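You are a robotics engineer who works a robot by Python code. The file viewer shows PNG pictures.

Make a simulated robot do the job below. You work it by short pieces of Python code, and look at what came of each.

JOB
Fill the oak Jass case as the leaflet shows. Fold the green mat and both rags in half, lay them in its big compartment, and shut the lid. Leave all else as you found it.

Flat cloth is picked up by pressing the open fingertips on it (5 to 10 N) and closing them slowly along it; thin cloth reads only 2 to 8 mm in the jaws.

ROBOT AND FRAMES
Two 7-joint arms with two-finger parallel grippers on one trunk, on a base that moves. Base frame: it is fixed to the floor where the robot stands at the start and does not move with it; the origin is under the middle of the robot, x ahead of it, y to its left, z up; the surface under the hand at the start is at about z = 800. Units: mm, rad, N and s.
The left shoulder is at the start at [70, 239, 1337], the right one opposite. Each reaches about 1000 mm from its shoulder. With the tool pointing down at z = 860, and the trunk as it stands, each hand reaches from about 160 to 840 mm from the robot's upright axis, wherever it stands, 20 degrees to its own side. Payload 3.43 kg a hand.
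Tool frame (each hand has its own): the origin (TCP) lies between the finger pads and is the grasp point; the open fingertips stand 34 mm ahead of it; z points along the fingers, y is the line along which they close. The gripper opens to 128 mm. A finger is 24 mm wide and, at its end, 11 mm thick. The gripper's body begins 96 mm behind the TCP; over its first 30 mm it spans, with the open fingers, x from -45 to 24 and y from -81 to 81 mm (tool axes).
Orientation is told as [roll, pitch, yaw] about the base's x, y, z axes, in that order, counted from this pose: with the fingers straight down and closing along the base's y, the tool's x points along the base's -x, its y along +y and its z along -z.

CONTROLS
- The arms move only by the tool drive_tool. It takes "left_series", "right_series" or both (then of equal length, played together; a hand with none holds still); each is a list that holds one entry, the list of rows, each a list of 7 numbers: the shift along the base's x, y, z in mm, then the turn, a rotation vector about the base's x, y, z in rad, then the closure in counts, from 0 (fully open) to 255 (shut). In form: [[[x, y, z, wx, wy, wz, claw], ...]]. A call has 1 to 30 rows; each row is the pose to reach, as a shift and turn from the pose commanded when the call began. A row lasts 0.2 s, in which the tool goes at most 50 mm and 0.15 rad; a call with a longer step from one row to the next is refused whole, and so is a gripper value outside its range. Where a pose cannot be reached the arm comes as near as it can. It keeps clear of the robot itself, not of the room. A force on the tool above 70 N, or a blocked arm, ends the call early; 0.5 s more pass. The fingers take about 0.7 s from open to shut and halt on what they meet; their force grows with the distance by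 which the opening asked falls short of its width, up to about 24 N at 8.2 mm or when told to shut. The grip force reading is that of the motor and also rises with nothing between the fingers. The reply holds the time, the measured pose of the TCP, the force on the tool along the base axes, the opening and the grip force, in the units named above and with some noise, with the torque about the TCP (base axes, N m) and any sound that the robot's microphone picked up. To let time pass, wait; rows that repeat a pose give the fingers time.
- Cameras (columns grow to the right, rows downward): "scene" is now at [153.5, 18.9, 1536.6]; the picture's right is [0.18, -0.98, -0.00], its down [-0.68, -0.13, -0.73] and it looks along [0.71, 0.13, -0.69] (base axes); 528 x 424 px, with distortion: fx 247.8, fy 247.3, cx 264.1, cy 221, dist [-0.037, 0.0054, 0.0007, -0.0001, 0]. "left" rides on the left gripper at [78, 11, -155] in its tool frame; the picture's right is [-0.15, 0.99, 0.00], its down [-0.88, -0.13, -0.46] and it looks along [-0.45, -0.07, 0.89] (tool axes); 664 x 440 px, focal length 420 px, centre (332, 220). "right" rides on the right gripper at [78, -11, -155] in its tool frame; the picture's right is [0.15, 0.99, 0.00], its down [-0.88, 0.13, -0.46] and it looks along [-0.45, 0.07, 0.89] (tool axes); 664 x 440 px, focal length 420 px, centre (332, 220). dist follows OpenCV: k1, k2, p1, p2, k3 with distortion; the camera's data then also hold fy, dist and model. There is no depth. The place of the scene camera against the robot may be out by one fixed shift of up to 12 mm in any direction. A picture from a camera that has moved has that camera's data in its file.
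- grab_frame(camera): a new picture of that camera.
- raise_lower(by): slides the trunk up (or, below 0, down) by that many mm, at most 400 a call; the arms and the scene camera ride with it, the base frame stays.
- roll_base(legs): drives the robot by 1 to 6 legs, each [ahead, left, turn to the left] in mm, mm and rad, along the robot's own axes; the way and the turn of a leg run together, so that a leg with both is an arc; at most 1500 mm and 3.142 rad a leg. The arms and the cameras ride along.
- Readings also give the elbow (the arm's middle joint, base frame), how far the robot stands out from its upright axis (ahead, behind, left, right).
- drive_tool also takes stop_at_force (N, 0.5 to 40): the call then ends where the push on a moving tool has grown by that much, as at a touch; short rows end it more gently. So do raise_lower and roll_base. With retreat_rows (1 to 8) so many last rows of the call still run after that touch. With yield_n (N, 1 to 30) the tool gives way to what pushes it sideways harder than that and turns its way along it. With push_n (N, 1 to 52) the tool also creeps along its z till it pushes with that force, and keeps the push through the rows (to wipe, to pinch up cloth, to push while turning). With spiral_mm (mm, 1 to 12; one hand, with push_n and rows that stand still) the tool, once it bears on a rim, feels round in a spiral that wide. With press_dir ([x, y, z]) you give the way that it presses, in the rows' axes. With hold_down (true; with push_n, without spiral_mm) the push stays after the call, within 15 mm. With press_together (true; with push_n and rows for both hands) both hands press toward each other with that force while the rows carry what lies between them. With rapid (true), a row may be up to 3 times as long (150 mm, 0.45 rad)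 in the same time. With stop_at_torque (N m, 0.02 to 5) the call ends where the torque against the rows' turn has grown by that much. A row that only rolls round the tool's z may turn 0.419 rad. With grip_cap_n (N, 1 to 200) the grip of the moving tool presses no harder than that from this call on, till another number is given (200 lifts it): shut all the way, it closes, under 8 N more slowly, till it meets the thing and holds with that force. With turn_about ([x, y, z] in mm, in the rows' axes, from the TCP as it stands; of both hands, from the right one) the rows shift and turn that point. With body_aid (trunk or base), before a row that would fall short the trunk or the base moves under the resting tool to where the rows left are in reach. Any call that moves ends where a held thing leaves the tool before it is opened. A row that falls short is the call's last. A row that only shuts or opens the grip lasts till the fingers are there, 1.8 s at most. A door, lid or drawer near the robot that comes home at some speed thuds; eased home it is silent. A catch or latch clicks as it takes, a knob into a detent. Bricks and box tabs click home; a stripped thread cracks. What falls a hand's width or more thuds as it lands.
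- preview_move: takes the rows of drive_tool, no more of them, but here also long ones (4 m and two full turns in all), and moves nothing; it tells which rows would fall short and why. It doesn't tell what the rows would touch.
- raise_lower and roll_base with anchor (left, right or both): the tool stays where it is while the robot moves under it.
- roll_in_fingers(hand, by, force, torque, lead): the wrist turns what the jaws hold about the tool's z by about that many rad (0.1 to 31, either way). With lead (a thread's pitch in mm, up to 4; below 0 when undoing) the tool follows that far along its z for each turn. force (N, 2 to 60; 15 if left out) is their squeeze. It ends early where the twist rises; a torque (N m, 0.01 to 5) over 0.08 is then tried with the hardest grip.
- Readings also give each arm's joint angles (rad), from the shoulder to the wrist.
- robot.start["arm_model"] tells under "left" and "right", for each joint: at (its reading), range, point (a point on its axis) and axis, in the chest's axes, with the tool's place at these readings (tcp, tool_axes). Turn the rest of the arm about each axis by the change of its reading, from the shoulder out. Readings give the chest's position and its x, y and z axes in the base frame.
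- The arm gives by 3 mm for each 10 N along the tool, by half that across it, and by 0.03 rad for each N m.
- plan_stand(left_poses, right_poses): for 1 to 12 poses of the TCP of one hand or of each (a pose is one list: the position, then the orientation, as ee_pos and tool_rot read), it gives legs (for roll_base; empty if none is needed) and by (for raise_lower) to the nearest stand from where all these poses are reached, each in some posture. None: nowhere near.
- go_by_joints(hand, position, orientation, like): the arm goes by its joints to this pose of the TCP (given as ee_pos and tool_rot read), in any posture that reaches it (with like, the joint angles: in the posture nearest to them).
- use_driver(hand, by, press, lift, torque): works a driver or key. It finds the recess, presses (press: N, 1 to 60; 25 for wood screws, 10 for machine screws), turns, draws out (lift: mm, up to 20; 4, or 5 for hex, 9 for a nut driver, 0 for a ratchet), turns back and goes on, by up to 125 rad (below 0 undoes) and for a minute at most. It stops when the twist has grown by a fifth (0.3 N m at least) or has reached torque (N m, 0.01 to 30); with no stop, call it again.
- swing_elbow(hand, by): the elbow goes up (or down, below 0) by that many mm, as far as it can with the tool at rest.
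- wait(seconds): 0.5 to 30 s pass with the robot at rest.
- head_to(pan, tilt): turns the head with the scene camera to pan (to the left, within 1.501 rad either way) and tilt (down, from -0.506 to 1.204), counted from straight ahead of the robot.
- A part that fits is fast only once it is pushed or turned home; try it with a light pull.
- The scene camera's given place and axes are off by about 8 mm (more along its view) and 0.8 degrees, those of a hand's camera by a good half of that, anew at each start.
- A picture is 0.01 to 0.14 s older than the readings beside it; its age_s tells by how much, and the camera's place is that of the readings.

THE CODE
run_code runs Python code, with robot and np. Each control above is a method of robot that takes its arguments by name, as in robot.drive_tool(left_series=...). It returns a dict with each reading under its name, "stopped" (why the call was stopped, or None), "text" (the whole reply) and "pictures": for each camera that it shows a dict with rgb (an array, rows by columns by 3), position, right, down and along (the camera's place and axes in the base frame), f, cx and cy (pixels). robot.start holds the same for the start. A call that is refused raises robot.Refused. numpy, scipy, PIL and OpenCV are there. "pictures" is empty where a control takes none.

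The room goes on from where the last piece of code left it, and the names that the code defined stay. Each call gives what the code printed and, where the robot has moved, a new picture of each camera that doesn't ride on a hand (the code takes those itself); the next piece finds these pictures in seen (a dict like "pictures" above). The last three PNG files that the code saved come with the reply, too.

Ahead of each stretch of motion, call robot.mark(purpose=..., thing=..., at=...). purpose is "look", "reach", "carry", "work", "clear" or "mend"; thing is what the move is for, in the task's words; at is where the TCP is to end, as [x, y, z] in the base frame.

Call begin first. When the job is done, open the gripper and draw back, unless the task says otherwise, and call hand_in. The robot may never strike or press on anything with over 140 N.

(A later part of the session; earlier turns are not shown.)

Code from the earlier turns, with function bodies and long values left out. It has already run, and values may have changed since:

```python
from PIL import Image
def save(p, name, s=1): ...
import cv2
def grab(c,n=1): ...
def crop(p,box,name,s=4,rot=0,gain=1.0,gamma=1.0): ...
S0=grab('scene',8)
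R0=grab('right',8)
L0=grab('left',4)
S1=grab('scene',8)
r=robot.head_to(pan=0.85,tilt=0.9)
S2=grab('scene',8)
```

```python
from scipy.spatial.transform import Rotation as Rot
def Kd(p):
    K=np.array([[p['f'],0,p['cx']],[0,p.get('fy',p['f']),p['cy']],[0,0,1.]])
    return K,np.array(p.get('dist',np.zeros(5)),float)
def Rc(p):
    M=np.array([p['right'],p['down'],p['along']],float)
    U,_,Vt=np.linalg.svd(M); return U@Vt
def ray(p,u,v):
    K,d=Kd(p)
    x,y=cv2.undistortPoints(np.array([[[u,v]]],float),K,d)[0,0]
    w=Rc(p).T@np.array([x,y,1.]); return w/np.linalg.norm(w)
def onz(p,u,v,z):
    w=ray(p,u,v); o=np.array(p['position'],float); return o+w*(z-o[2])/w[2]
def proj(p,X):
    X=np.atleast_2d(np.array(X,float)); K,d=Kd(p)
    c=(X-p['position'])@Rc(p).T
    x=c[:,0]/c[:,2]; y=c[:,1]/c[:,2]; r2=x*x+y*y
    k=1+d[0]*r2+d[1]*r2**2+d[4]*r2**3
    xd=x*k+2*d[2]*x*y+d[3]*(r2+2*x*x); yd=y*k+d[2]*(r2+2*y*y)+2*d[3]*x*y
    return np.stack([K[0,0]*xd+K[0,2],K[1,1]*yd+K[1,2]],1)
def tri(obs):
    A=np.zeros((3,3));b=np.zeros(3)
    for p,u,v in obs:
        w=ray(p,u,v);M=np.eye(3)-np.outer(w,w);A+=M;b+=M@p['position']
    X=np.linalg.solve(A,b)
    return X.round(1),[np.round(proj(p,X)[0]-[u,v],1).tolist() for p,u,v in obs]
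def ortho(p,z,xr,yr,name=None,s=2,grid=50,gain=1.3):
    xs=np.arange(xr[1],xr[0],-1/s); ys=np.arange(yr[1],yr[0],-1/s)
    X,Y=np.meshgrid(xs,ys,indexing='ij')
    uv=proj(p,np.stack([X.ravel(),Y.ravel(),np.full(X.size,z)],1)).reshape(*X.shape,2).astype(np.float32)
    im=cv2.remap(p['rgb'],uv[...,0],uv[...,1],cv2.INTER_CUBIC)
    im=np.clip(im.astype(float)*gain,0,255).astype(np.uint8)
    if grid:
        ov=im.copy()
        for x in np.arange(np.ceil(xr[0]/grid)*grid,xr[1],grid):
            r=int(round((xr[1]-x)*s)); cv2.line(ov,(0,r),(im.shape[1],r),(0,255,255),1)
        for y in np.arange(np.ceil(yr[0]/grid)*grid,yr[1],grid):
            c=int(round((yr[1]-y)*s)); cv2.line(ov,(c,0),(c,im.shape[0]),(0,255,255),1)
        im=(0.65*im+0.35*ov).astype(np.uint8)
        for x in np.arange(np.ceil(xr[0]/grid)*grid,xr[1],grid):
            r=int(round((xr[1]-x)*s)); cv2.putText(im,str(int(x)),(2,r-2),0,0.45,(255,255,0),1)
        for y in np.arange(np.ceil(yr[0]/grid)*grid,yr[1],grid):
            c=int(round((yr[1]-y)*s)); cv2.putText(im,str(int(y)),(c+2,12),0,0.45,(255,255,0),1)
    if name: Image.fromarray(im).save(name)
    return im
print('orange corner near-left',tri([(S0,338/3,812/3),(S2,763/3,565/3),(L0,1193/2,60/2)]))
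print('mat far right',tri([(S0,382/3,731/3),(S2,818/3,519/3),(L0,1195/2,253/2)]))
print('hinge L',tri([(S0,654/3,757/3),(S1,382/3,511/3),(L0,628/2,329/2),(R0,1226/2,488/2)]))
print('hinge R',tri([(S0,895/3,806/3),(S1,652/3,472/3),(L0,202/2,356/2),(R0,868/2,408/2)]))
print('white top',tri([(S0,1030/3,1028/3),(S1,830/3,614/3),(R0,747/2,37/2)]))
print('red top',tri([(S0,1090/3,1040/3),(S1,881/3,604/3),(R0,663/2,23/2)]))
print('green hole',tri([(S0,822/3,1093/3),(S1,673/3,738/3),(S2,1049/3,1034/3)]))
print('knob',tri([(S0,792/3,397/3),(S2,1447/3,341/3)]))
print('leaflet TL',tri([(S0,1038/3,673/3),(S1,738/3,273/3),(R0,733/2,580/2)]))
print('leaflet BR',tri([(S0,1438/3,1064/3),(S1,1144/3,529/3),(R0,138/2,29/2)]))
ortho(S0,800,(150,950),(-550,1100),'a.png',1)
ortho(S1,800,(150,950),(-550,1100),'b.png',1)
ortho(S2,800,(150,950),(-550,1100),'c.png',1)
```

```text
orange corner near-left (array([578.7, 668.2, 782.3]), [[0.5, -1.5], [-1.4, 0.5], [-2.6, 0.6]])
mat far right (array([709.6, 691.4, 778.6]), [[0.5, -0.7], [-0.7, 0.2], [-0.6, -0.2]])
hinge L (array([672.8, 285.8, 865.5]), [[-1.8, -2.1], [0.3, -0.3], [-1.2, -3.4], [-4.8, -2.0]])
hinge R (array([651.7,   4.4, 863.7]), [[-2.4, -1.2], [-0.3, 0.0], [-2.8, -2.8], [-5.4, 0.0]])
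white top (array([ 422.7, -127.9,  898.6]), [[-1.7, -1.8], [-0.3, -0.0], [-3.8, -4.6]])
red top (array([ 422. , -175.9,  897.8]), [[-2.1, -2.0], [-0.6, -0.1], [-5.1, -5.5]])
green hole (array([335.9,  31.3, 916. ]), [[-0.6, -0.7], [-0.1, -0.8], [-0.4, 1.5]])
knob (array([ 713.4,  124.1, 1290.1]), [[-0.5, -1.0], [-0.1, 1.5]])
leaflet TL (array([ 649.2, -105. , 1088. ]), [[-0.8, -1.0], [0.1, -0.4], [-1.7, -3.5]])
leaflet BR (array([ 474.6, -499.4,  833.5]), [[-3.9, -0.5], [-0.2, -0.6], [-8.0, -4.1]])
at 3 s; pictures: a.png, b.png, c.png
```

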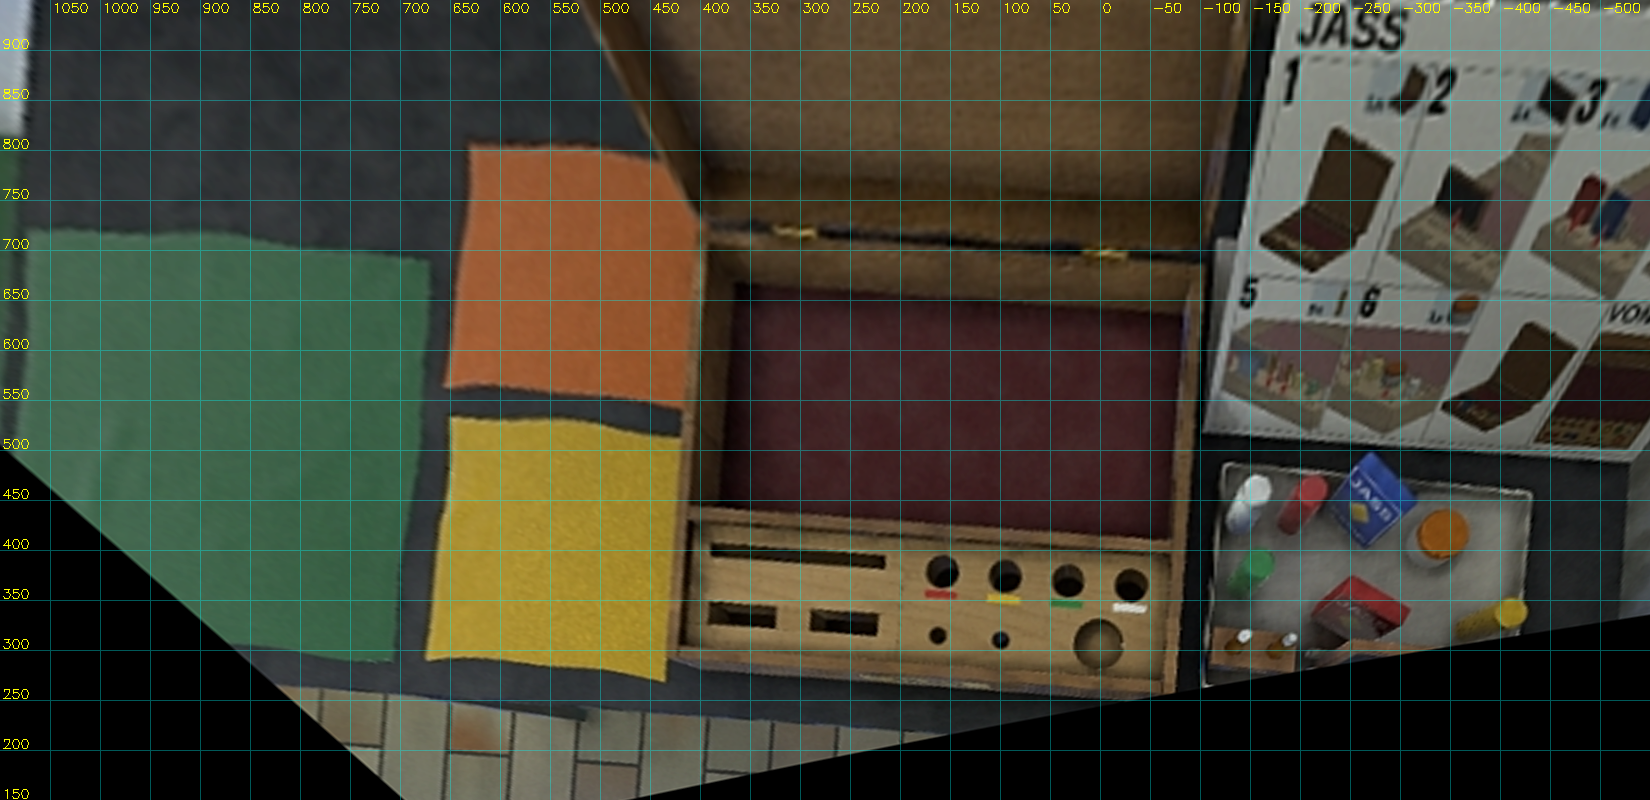

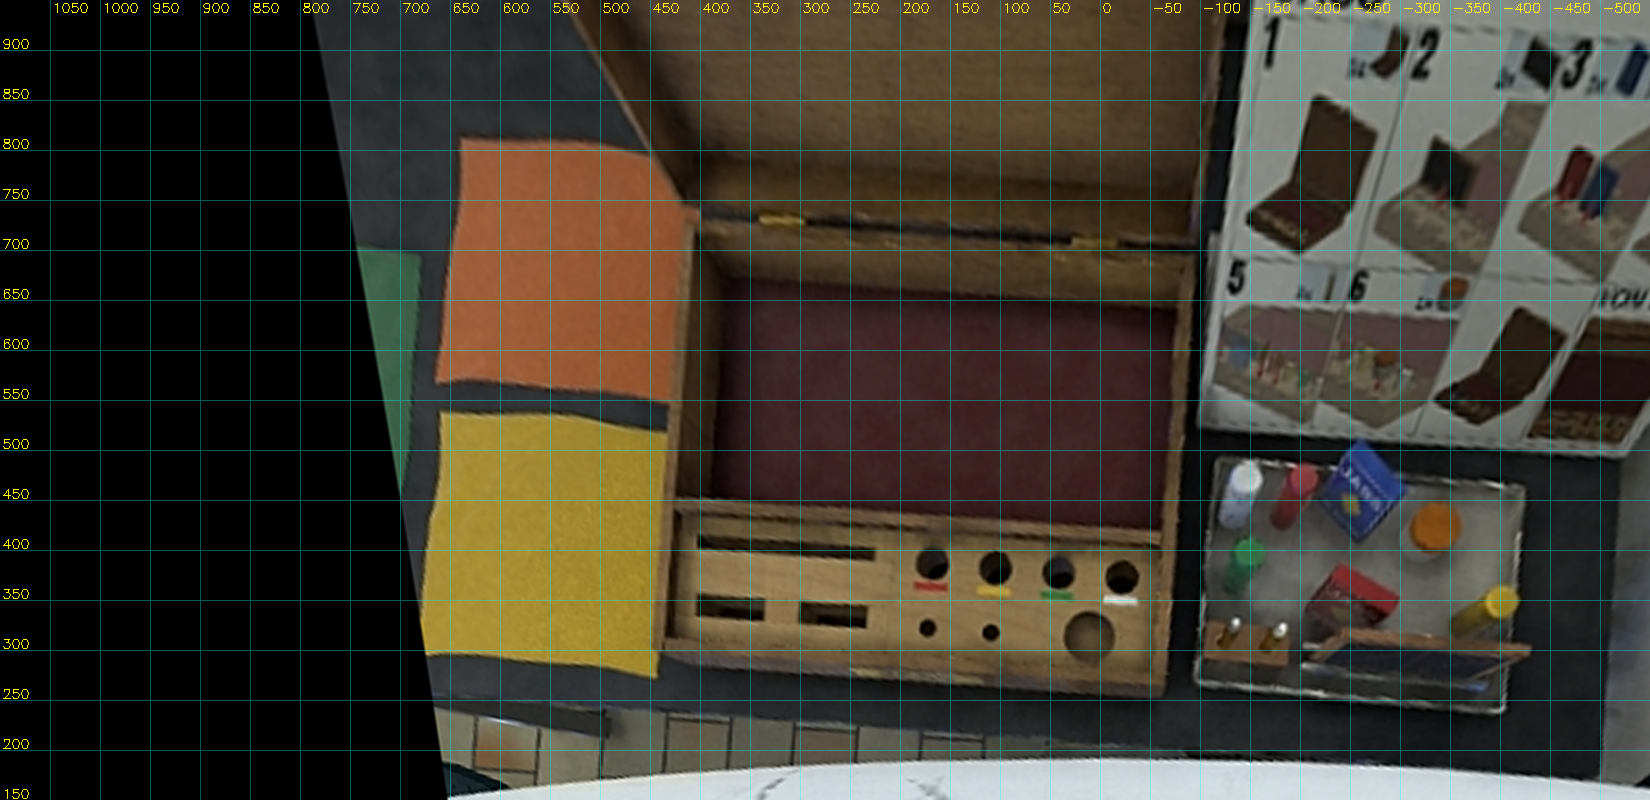

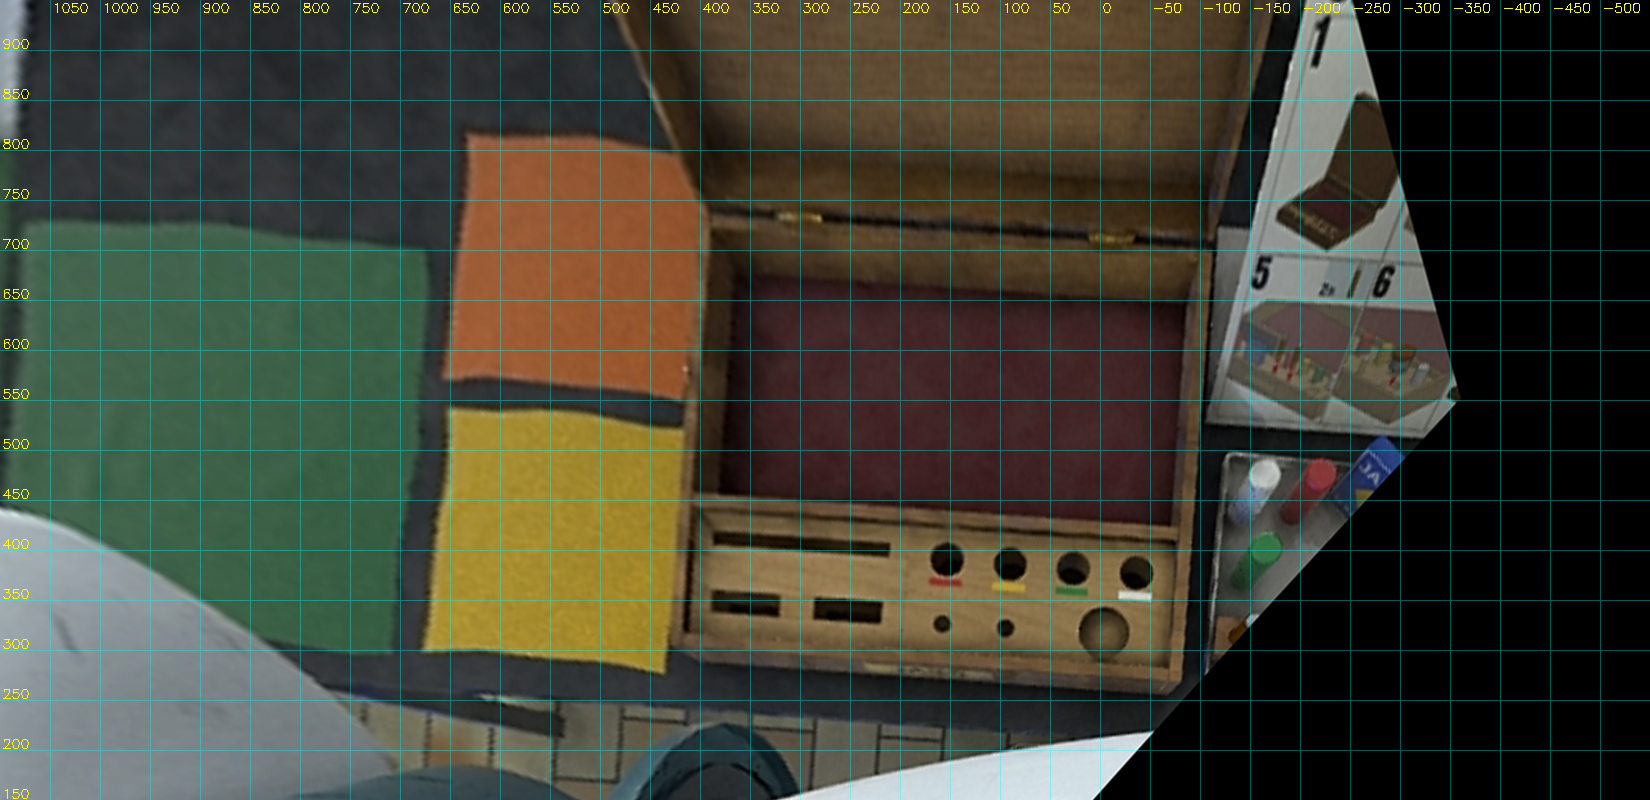

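```python
print('back edge',onz(L0,840/2,607/2,800),onz(L0,1085/2,594/2,800),onz(R0,270/2,560/2,800),onz(R0,720/2,640/2,800),onz(S0,287/3,565/3,800))
print('right edge',onz(S1,1146/3,533/3,800),onz(S1,1258/3,800/3,800))
for p,u,v in [(S1,1085/3,190/3),(S1,1148/3,5/3),(S1,1068/3,232/3),(S0,1540/3,495/3),(S0,1375/3,700/3)]:
    w=ray(p,u,v);o=p['position']
    print([ (o+w*(x-o[0])/w[0]).round() for x in (900,950,1000)])
crop(S1,(330,0,528,300),'a.png',4,gain=1.8)
import inspect
print([m for m in dir(robot) if not m.startswith('_')])
def pose(x,y,z,yaw=0,r=0,p=0): return [x,y,z,r,p,yaw]
for nm,ps in dict(slate=[pose(275,-285,920,1.5),pose(380,290,920,1.5)],slate2=[pose(275,-285,920,-1.6),pose(380,290,920,-1.6)],slate3=[pose(275,-285,1020,-1.6),pose(380,290,1020,-1.6)],red=[pose(330,-235,880,1.2),pose(320,345,900,1.5)],red2=[pose(330,-235,880,-1.9),pose(320,345,900,-1.6)]).items():
    for side in ('left','right'):
        try:
            r=robot.plan_stand(**{side+'_poses':ps}); print(nm,side,r['text'] if isinstance(r,dict) else r)
        except Exception as e: print(nm,side,e)
```

```text
back edge [975.37862999 419.54670291 800.        ] [991.73257179 627.29400684 800.        ] [ 897.75462175 -450.80310861  800.        ] [928.69569275 -42.50284071 800.        ] [1001.98769813 1054.6252028   800.        ]
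right edge [ 484.26496348 -523.19408101  800.        ] [ 173.52132443 -496.70293062  800.        ]
[array([ 900., -584.,  925.]), array([ 950., -620.,  888.]), array([1000., -657.,  851.])]
[array([ 900., -580., 1118.]), array([ 950., -616., 1093.]), array([1000., -652., 1068.])]
[array([ 900., -581.,  869.]), array([ 950., -617.,  829.]), array([1000., -654.,  788.])]
[array([ 900., -588., 1174.]), array([ 950., -628., 1150.]), array([1000., -669., 1125.])]
[array([ 900., -580.,  882.]), array([ 950., -620.,  838.]), array([1000., -660.,  794.])]
['Refused', 'start']
slate left legs: [[0.0, -75.0, 0.0]]
by: 0.0
slate right legs: [[0.0, 75.0, 0.0]]
by: 100.0
slate2 left legs: [[0.0, -75.0, 0.0]]
by: 0.0
slate2 right legs: [[0.0, 75.0, 0.0]]
by: 100.0
slate3 left legs: [[0.0, -75.0, 0.0]]
by: 0.0
slate3 right legs: [[-75.0, 150.0, 0.0]]
by: 0.0
red left legs: []
by: 0.0
red right legs: [[0.0, 75.0, 0.0]]
by: 0.0
red2 left legs: []
by: 0.0
red2 right legs: [[0.0, 75.0, 0.0]]
by: 0.0
at 3 s; pictures: scene, a.png
```

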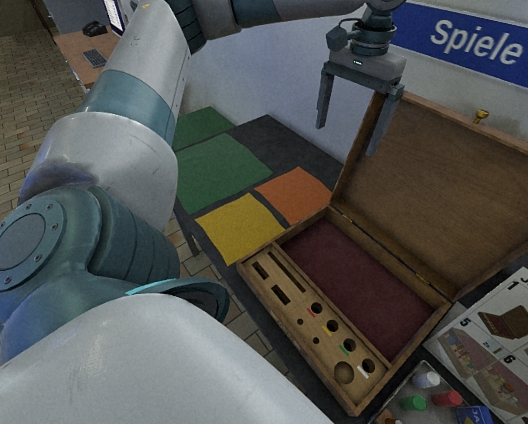

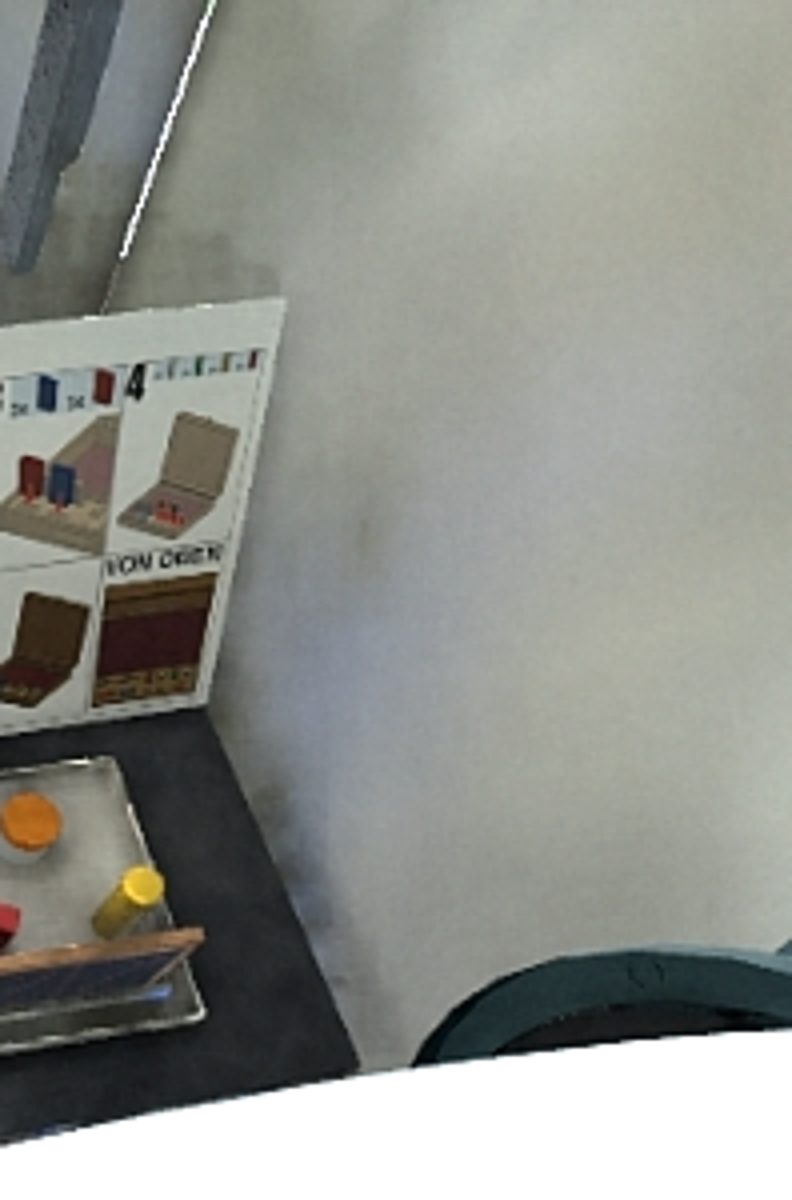

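```python
ST={}
def upd(r):
    for k,v in r.items():
        if k not in('pictures','text'): ST[k]=v
    return r
upd(robot.grab_frame(camera='scene'))
print(ST.keys())
R_0=np.diag([-1.,1.,-1.])
def rpy2R(o): return Rot.from_euler('xyz',o)
def cur(h): return np.array(ST[h+'_ee_pos'],float), rpy2R(ST[h+'_tool_rot'])
p,R=cur('right')
for yaw in (-1.65,1.49):
    d=np.array([275,-285,1050])-p
    r=robot.preview_move(right_series=[[[*d,0,0,yaw,0]]]); print(r['text']); print({k:v for k,v in r.items() if k not in('text','pictures')})
print('leg',onz(S2,590/3,768/3,0),onz(S1,200/3,1020/3,0))
print(robot.drive_tool.__doc__)
```

```text
dict_keys(['stopped', 'taken'])
Traceback (most recent call last):
  File "code7", line 12, in <module>
    p,R=cur('right')
        ~~~^^^^^^^^^
  File "code7", line 11, in cur
    def cur(h): return np.array(ST[h+'_ee_pos'],float), rpy2R(ST[h+'_tool_rot'])
                                ~~^^^^^^^^^^^^^
KeyError: 'right_ee_pos'
at 3 s; pictures: none, as the robot has not moved
```

```python
upd(r if 'right_ee_pos' in r else robot.start)
print(ST)
p,R=cur('right')
for yaw in (-1.65,1.49):
    d=np.array([275,-285,1050])-p
    r=robot.preview_move(right_series=[[[*map(float,d),0,0,yaw,0]]]); print(r['text']); print({k:v for k,v in r.items() if k not in('text','pictures')})
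print('leg',onz(S2,590/3,768/3,0),onz(S1,200/3,1020/3,0))
```

```text
{'stopped': None, 'taken': '', 'clock': 0.0, 'left_ee_pos': [578.3, 325.7, 1224.9], 'left_tool_rot': [-0.002, 0.002, 0.002], 'left_contact_force': [0.0, 0.0, 0.0], 'left_torque': [0.0, 0.0, 0.0], 'left_width': 127.9, 'left_gripper_force': 0.0, 'left_joint angles': [1.845, 0.935, -1.611, 1.822, 1.773, -1.703, 0.899], 'left_elbow': [340.0, 565.0, 1412.0], 'right_ee_pos': [497.5, -158.8, 1257.0], 'right_tool_rot': [0.0, 0.002, 0.0], 'right_contact_force': [0.0, 0.0, 0.0], 'right_torque': [0.0, 0.0, 0.0], 'right_width': 127.9, 'right_gripper_force': 0.0, 'right_joint angles': [2.22, 0.635, -1.953, 2.058, -1.101, 1.372, -1.869], 'right_elbow': [366.0, -469.0, 1546.0], 'trunk travel left (down, up)': [-817.0, 123.0], 'robot x, y, heading': [0.0, 1.6, 0.003], 'stands out': [630.0, 300.0, 640.0, 550.0], 'chest position': [5.2, 0.8, 1336.6], 'chest axes': [[1.0, 0.0, -0.0039], [0.0, 1.0, -0.0006], [0.0039, 0.0006, 1.0]], 'head pan, tilt': [0.183, 0.754], 'arm_model': {'left': {'at': [1.84534, 0.93567, -1.61024, 1.82143, 1.77273, -1.70379, 0.89815], 'range': [[-1.15192, 2.96706], [-0.40143, 2.56563], [-2.56563, 2.56563], [0.03491, 2.51327], [-2.86234, 2.86234], [-2.00713, 2.00713], [-3.00197, 3.00197]], 'point': [[64.8, 162.5, 0.7], [64.8, 238.7, 0.8], [138.1, 342.1, 21.8], [334.8, 564.2, 76.8], [425.7, 501.4, 98.1], [567.2, 324.2, 129.4], [567.6, 324.3, 74.4]], 'axis': [[0.0, -1.0, -0.0006], [-0.2749, -0.0005, 0.9615], [-0.5704, -0.8049, -0.1635], [0.2442, 0.0239, -0.9694], [-0.6182, 0.7741, -0.1366], [-0.7809, -0.6246, -0.0052], [-0.0066, -0.0001, 1.0]], 'slides': [False, False, False, False, False, False, False], 'tcp': [568.8, 324.3, -106.6], 'tool_axes': [[-1.0, -0.002, -0.0066], [-0.002, 1.0, 0.0], [0.0066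, 0.0001, -1.0]]}, 'right': {'at': [2.21971, 0.63547, -1.9532, 2.05687, -1.10078, 1.3727, -1.86837], 'range': [[-1.15192, 2.96706], [-0.40143, 2.56563], [-2.56563, 2.56563], [0.03491, 2.51327], [-2.86234, 2.86234], [-2.00713, 2.00713], [-3.00197, 3.00197]], 'point': [[64.8, -164.0, 0.5], [64.8, -240.2, 0.5], [147.0, -316.5, 63.3], [360.3, -470.2, 211.0], [420.0, -375.0, 204.8], [486.0, -160.4, 160.3], [486.4, -160.4, 105.3]], 'axis': [[0.0, -1.0, -0.0006], [0.6074, 0.0005, -0.7944], [0.6393, -0.5939, 0.4885], [-0.3876, 0.2998, 0.8717], [0.2885, 0.9376, -0.1942], [-0.9561, 0.2929, -0.0064], [0.0069, 0.0008, -1.0]], 'slides': [False, False, False, False, False, False, False], 'tcp': [487.7, -160.2, -75.7], 'tool_axes': [[-1.0, -0.0004, -0.0069], [-0.0004, 1.0, 0.0008], [0.0069, 0.0008, -1.0]]}}}
right hand would fall short: row 1 (row 1: joint 4 at its end (1 is at the shoulder); short by 153.0 mm and 0.768 rad; the last pose is in reach with the trunk moved by -300.0 mm; with body_aid the robot looks for a place from which the rows are in reach)
{'stopped': None, 'right hand would fall short': 'row 1 (row 1: joint 4 at its end (1 is at the shoulder); short by 153.0 mm and 0.768 rad; the last pose is in reach with the trunk moved by -300.0 mm; with body_aid the robot looks for a place from which the rows are in reach)'}
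right hand would fall short: row 1 (row 1: joint 4 at its end (1 is at the shoulder); short by 153.0 mm and 0.681 rad; the last pose is in reach with the trunk moved by -300.0 mm; with body_aid the robot looks for a place from which the rows are in reach)
{'stopped': None, 'right hand would fall short': 'row 1 (row 1: joint 4 at its end (1 is at the shoulder); short by 153.0 mm and 0.681 rad; the last pose is in reach with the trunk moved by -300.0 mm; with body_aid the robot looks for a place from which the rows are in reach)'}
leg [ 339.5444914  1048.76169019    0.        ] [ 333.73831109 1067.50604096    0.        ]
at 3 s; pictures: scene
```

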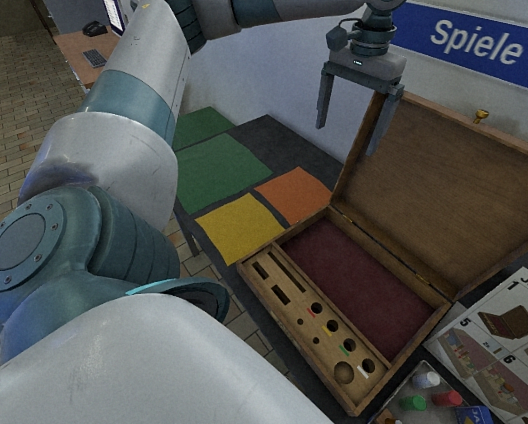

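```python
LOG=[]
def show(r,hs=('right',)):
    upd(r)
    s=f"t={r.get('clock')} stopped={r.get('stopped')}"
    for h in hs:
        s+=f"\n {h}: pos={r[h+'_ee_pos']} rot={r[h+'_tool_rot']} F={r[h+'_contact_force']} T={r[h+'_torque']} w={r[h+'_width']} gf={r[h+'_gripper_force']} elbow={r[h+'_elbow']} q={r[h+'_joint angles']}"
    known={'stopped','text','clock','pictures','trunk travel left (down, up)','robot x, y, heading','stands out','chest position','chest axes','head pan, tilt','taken'}
    for k,v in r.items():
        if k not in known and not any(k==a+b for a in('left','right') for b in('_ee_pos','_tool_rot','_contact_force','_torque','_width','_gripper_force','_elbow','_joint angles')): s+=f"\n  {k}: {v}"
    s+=f"\n base={r.get('robot x, y, heading')} chest={r.get('chest position')} out={r.get('stands out')}"
    print(s); LOG.append(r['text']); return r
robot.mark(purpose="reach",thing="slate",at=[347,71,1257])
show(robot.roll_base(legs=[[-150,230,0]]),('left','right'))
show(robot.head_to(pan=-0.35,tilt=0.92),())
def hgrab(h,n=4):
    p=grab(h,n); p['tcp']=np.array(ST[h+'_ee_pos'],float); p['rot']=np.array(ST[h+'_tool_rot'],float); p['w']=ST[h+'_width']; p['hand']=h
    return p
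S3=grab('scene',8); R1=hgrab('right'); L1=hgrab('left')
crop(S3,(0,0,528,424),'a.png',3,gain=1.3); crop(R1,(0,0,664,440),'b.png',2); crop(L1,(0,0,664,440),'c.png',2)
```

```text
t=5.5 stopped=None
 left: pos=[427.8, 557.9, 1225.1] rot=[-0.003, 0.0, 0.002] F=[-0.2, -0.1, 0.1] T=[0.04, -0.05, -0.01] w=127.9 gf=0.0 elbow=[191.0, 796.0, 1412.0] q=[1.845, 0.937, -1.609, 1.822, 1.773, -1.703, 0.899]
 right: pos=[347.2, 73.4, 1257.7] rot=[-0.002, 0.0, 0.0] F=[0.3, -0.1, 0.2] T=[0.04, 0.07, -0.01] w=127.9 gf=0.1 elbow=[217.0, -239.0, 1547.0] q=[2.22, 0.635, -1.953, 2.056, -1.101, 1.374, -1.869]
 base=[-149.1, 227.0, 0.006] chest=[-145.1, 232.8, 1336.6] out=[630.0, 300.0, 640.0, 550.0]
t=7.2 stopped=None
 base=[-149.0, 226.9, 0.006] chest=[-144.0, 231.2, 1336.6] out=[640.0, 300.0, 640.0, 550.0]
at 7 s; pictures: scene, a.png, b.png, c.png
```

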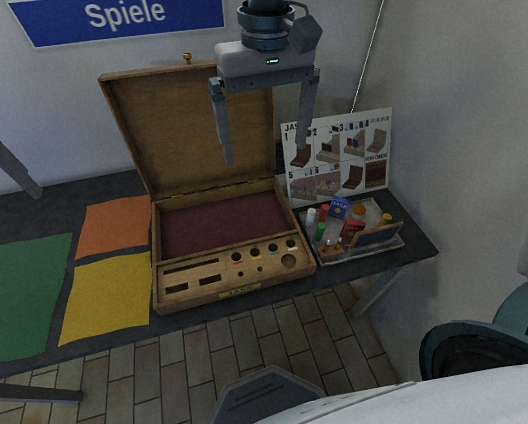

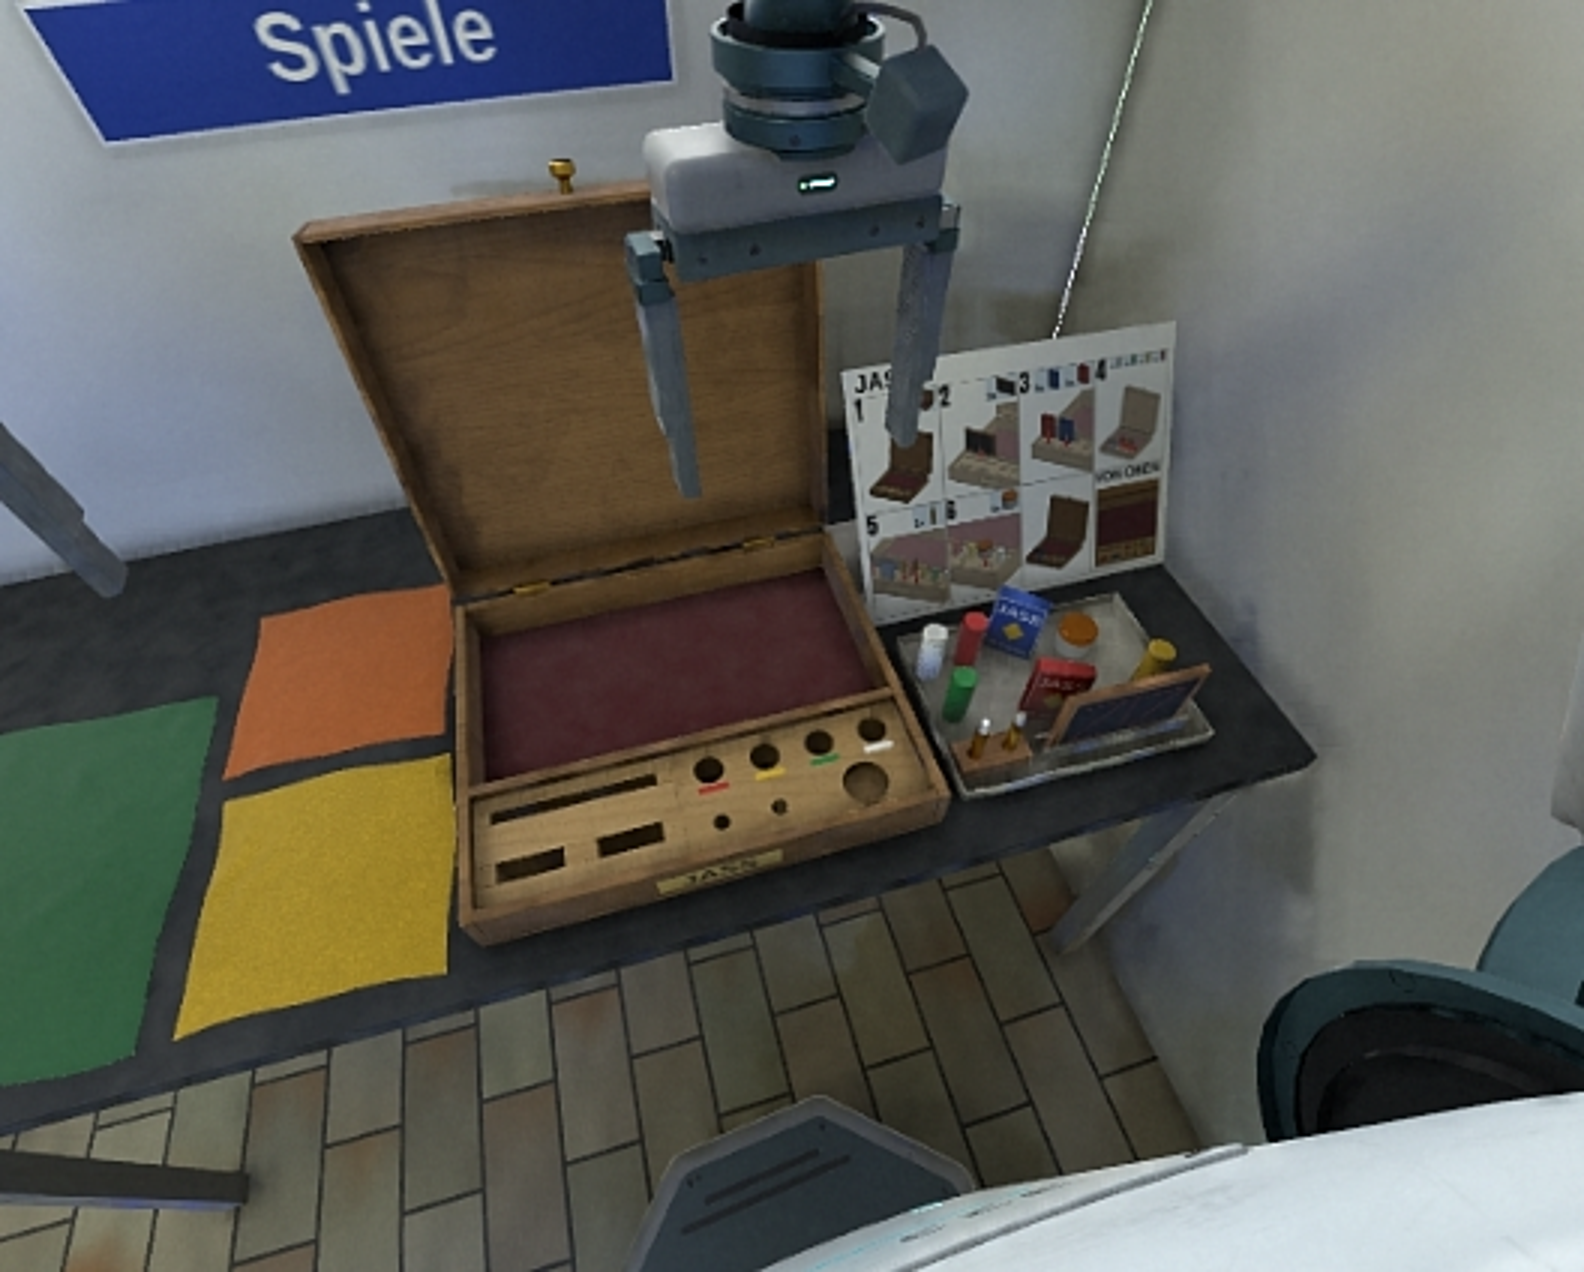

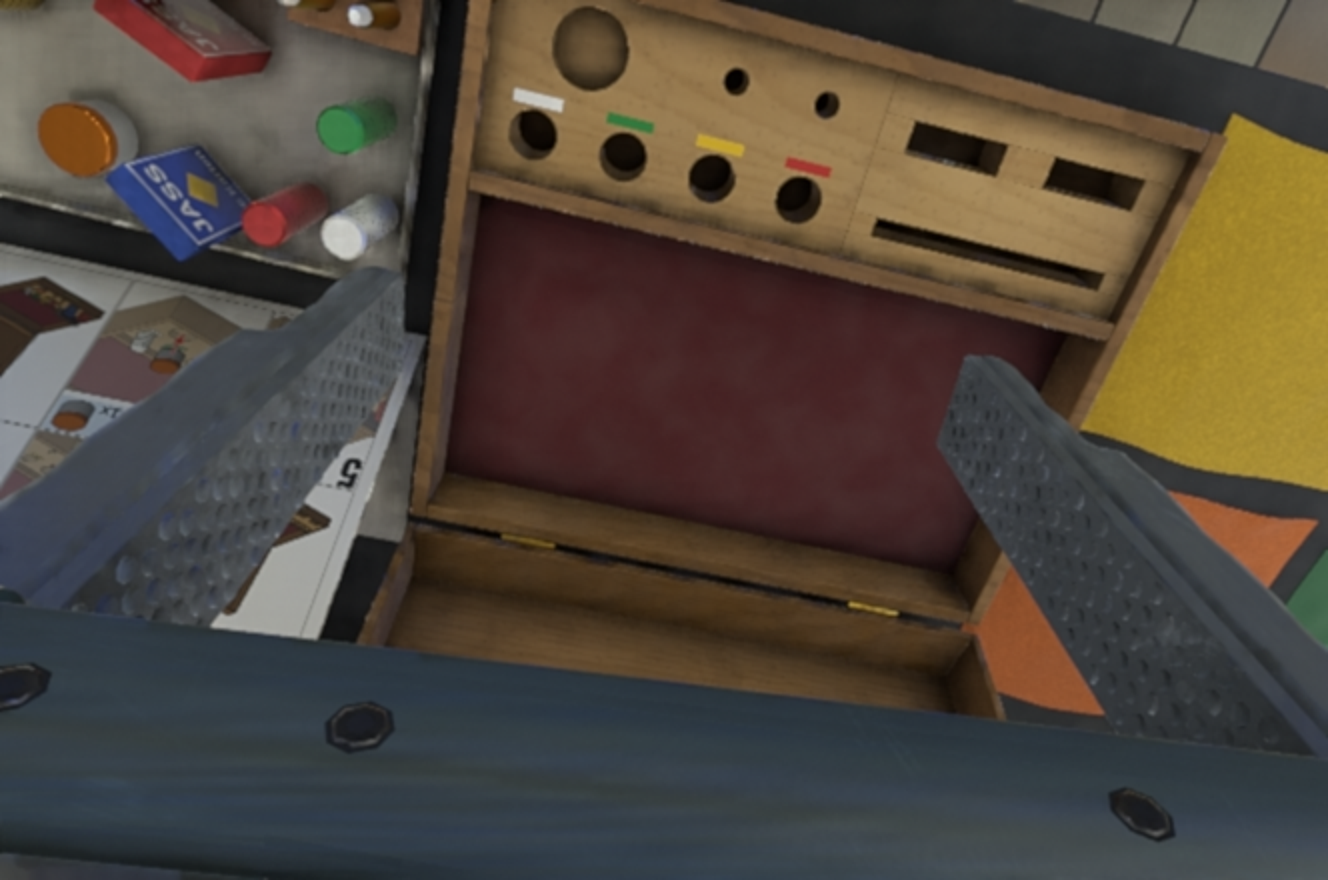

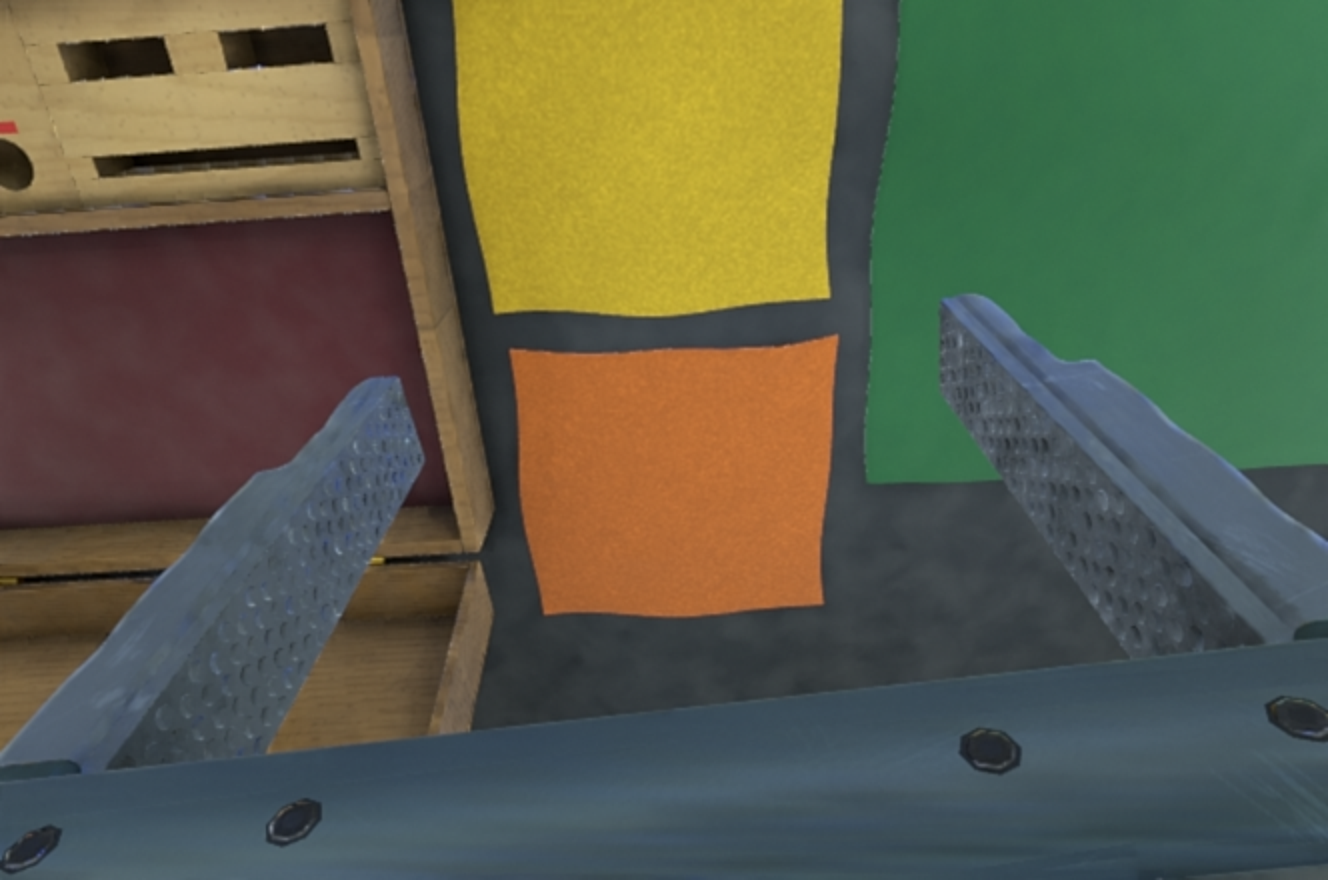

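```python
print('wall floor',onz(S3,1115/3,965/3,0),onz(S3,1195/3,1140/3,0))
print('corner',tri([(S1,1085/3,190/3),(S3,1075/3,270/3)]))
print('slate top L',tri([(S1,255+660/10,175+662/10),(S3,1068/3,699/3)]))
print('slate top R',tri([(S1,255+1258/10,175+580/10),(S3,1209/3,666/3)]))
print('slate bottom L',tri([(S1,255+585/10,175+775/10),(S3,1046/3,745/3)]))
print('slot far-left corner',tri([(R1,1097/2,290/2),(L1,358/2,159/2),(S3,490/3,812/3)]))
print('slot far-right corner',tri([(R1,871/2,236/2),(L1,99/2,178/2),(S3,654/3,774/3)]))
print('white top',tri([(R1,343/2,238/2),(R0,747/2,37/2)]))
print('red top',tri([(R1,264/2,224/2),(R0,663/2,23/2)]))
print('green hole',tri([(R1,623/2,156/2),(S0,822/3,1093/3),(S3,819/3,742/3)]))
print('orange corner',tri([(L1,838/2,335/2),(L0,1193/2,60/2)]),tri([(L1,510/2,348/2),(L0,811/2,79/2)]))

def claw(w): return float(np.clip(255*(1-w/128.),0,255))
CLAW={'left':0.,'right':0.}
def Y(yaw,roll=0,pitch=0): return Rot.from_euler('xyz',[roll,pitch,yaw])
def mkpath(h,wps,v=46.,w=0.14,smooth=True):
    """wps: list of dict(p=,R=,c=,v=,n=). returns samples (n,7) relative to current pose"""
    p0,R0_=cur(h); pts=[np.array([0,0,0,0,0,0,CLAW[h]],float)]; ts=[0.]
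    for wp in wps:
        q=pts[-1].copy()
        if wp.get('p') is not None: q[:3]=np.array(wp['p'],float)-p0
        if wp.get('d') is not None: q[:3]+=np.array(wp['d'],float)
        if wp.get('R') is not None: q[3:6]=(wp['R']*R0_.inv()).as_rotvec()
        if wp.get('c') is not None: q[6]=wp['c']
        dt=max(np.linalg.norm(q[:3]-pts[-1][:3])/wp.get('v',v),np.linalg.norm(q[3:6]-pts[-1][3:6])/wp.get('w',w),wp.get('n',0),1e-3)
        pts.append(q); ts.append(ts[-1]+dt)
    return np.array(pts),np.array(ts)
def sample(pts,ts,n=None,ease=1.6):
    T=ts[-1]+ease
    if n is None: n=int(np.ceil(T-1e-6))
    out=[]
    for i in range(1,n+1):
        t=i*T/n
        tt=np.linspace(t-ease,t,17) if ease>0 else np.array([t])
        out.append([np.interp(tt,ts,pts[:,k]).mean() for k in range(7)])
    return np.array(out)
def rows_of(h,wps,ease=1.6,**k):
    pts,ts=mkpath(h,wps,**k); return sample(pts,ts,ease=ease)
def tol(a): return [[[round(float(x),4) for x in r] for r in a]]
def prev(h,wps,**k):
    a=rows_of(h,wps,**k); print(len(a),'rows:',robot.preview_move(**{h+'_series':tol(a)})['text'])
def go(h,wps,ease=1.6,v=46.,w=0.14,quiet=False,**kw):
    a=rows_of(h,wps,ease=ease,v=v,w=w)
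    assert len(a)<=30,len(a)
    r=robot.drive_tool(**{h+'_series':tol(a)},**kw); CLAW[h]=float(a[-1,6])
    if quiet: upd(r); LOG.append(r['text']); return r
    return show(r,(h,))
prev('right',[dict(p=[300,-170,1090],R=Y(-1.65),c=claw(60))])
prev('right',[dict(p=[300,-170,1090],R=Y(-1.65),c=claw(60)),dict(p=[280,-290,950]),dict(p=[280,-290,900])])
```

```text
wall floor [ 142.84772059 -539.8274815     0.        ] [-161.97238459 -499.97013892    0.        ]
corner (array([ 610.7, -354. , 1156.3]), [[-5.1, -5.8], [4.2, 3.5]])
slate top L (array([ 292.6, -212.4,  895.5]), [[-0.0, -0.0], [0.0, 0.0]])
slate top R (array([ 271.8, -368. ,  907. ]), [[0.1, 0.1], [-0.1, -0.0]])
slate bottom L (array([ 285.7, -204.9,  820.2]), [[0.2, 0.2], [-0.2, -0.2]])
slot far-left corner (array([397.9, 372.9, 851.6]), [[-4.1, 0.4], [-0.5, -4.3], [-1.6, -0.9]])
slot far-right corner (array([385.6, 210.9, 848.2]), [[-4.5, 0.7], [-1.1, -4.4], [-1.9, -0.6]])
white top (array([ 426.7, -121.5,  882.2]), [[0.1, 0.1], [-0.1, -0.1]])
red top (array([ 425.9, -170.1,  881.2]), [[0.4, 0.7], [-0.3, -0.8]])
green hole (array([354.6,  37.6, 854.8]), [[-6.6, -2.2], [-2.6, -1.4], [-0.5, 0.4]])
orange corner (array([576. , 660.2, 802.6]), [[-0.1, -0.2], [0.2, 0.2]]) (array([551.9, 422.7, 801.7]), [[0.0, 0.0], [-0.0, -0.0]])
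14 rows: every row is in reach
19 rows: every row is in reach
at 7 s; pictures: scene
```

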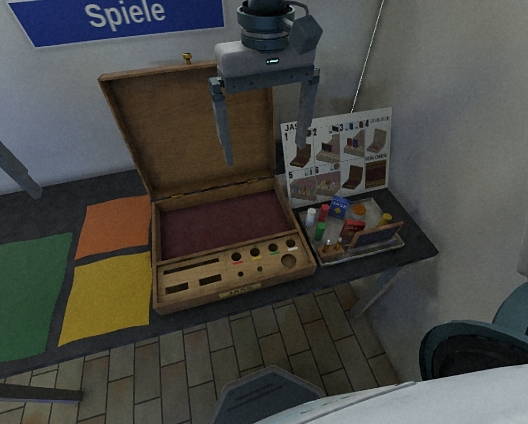

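```python
robot.mark(purpose="reach",thing="slate",at=[280,-290,900])
go('right',[dict(p=[320,-135,1090],R=Y(-1.67),c=claw(110))])
R2=hgrab('right'); crop(R2,(0,0,664,440),'a.png',2.4)
```

```text
t=11.3 stopped=None
 right: pos=[318.6, -135.7, 1091.0] rot=[0.0, 0.0, -1.667] F=[-0.1, -1.0, -0.1] T=[0.2, -0.01, -0.01] w=110.0 gf=0.0 elbow=[105.0, -391.0, 1403.0] q=[2.007, 1.162, -2.133, 2.201, -1.527, 1.344, -0.489]
  right joints allow a turn about the tool's z of: [3.491, -2.443]
 base=[-149.0, 226.9, 0.006] chest=[-144.5, 230.2, 1335.7] out=[640.0, 300.0, 640.0, 700.0]
at 11 s; pictures: scene, a.png
```

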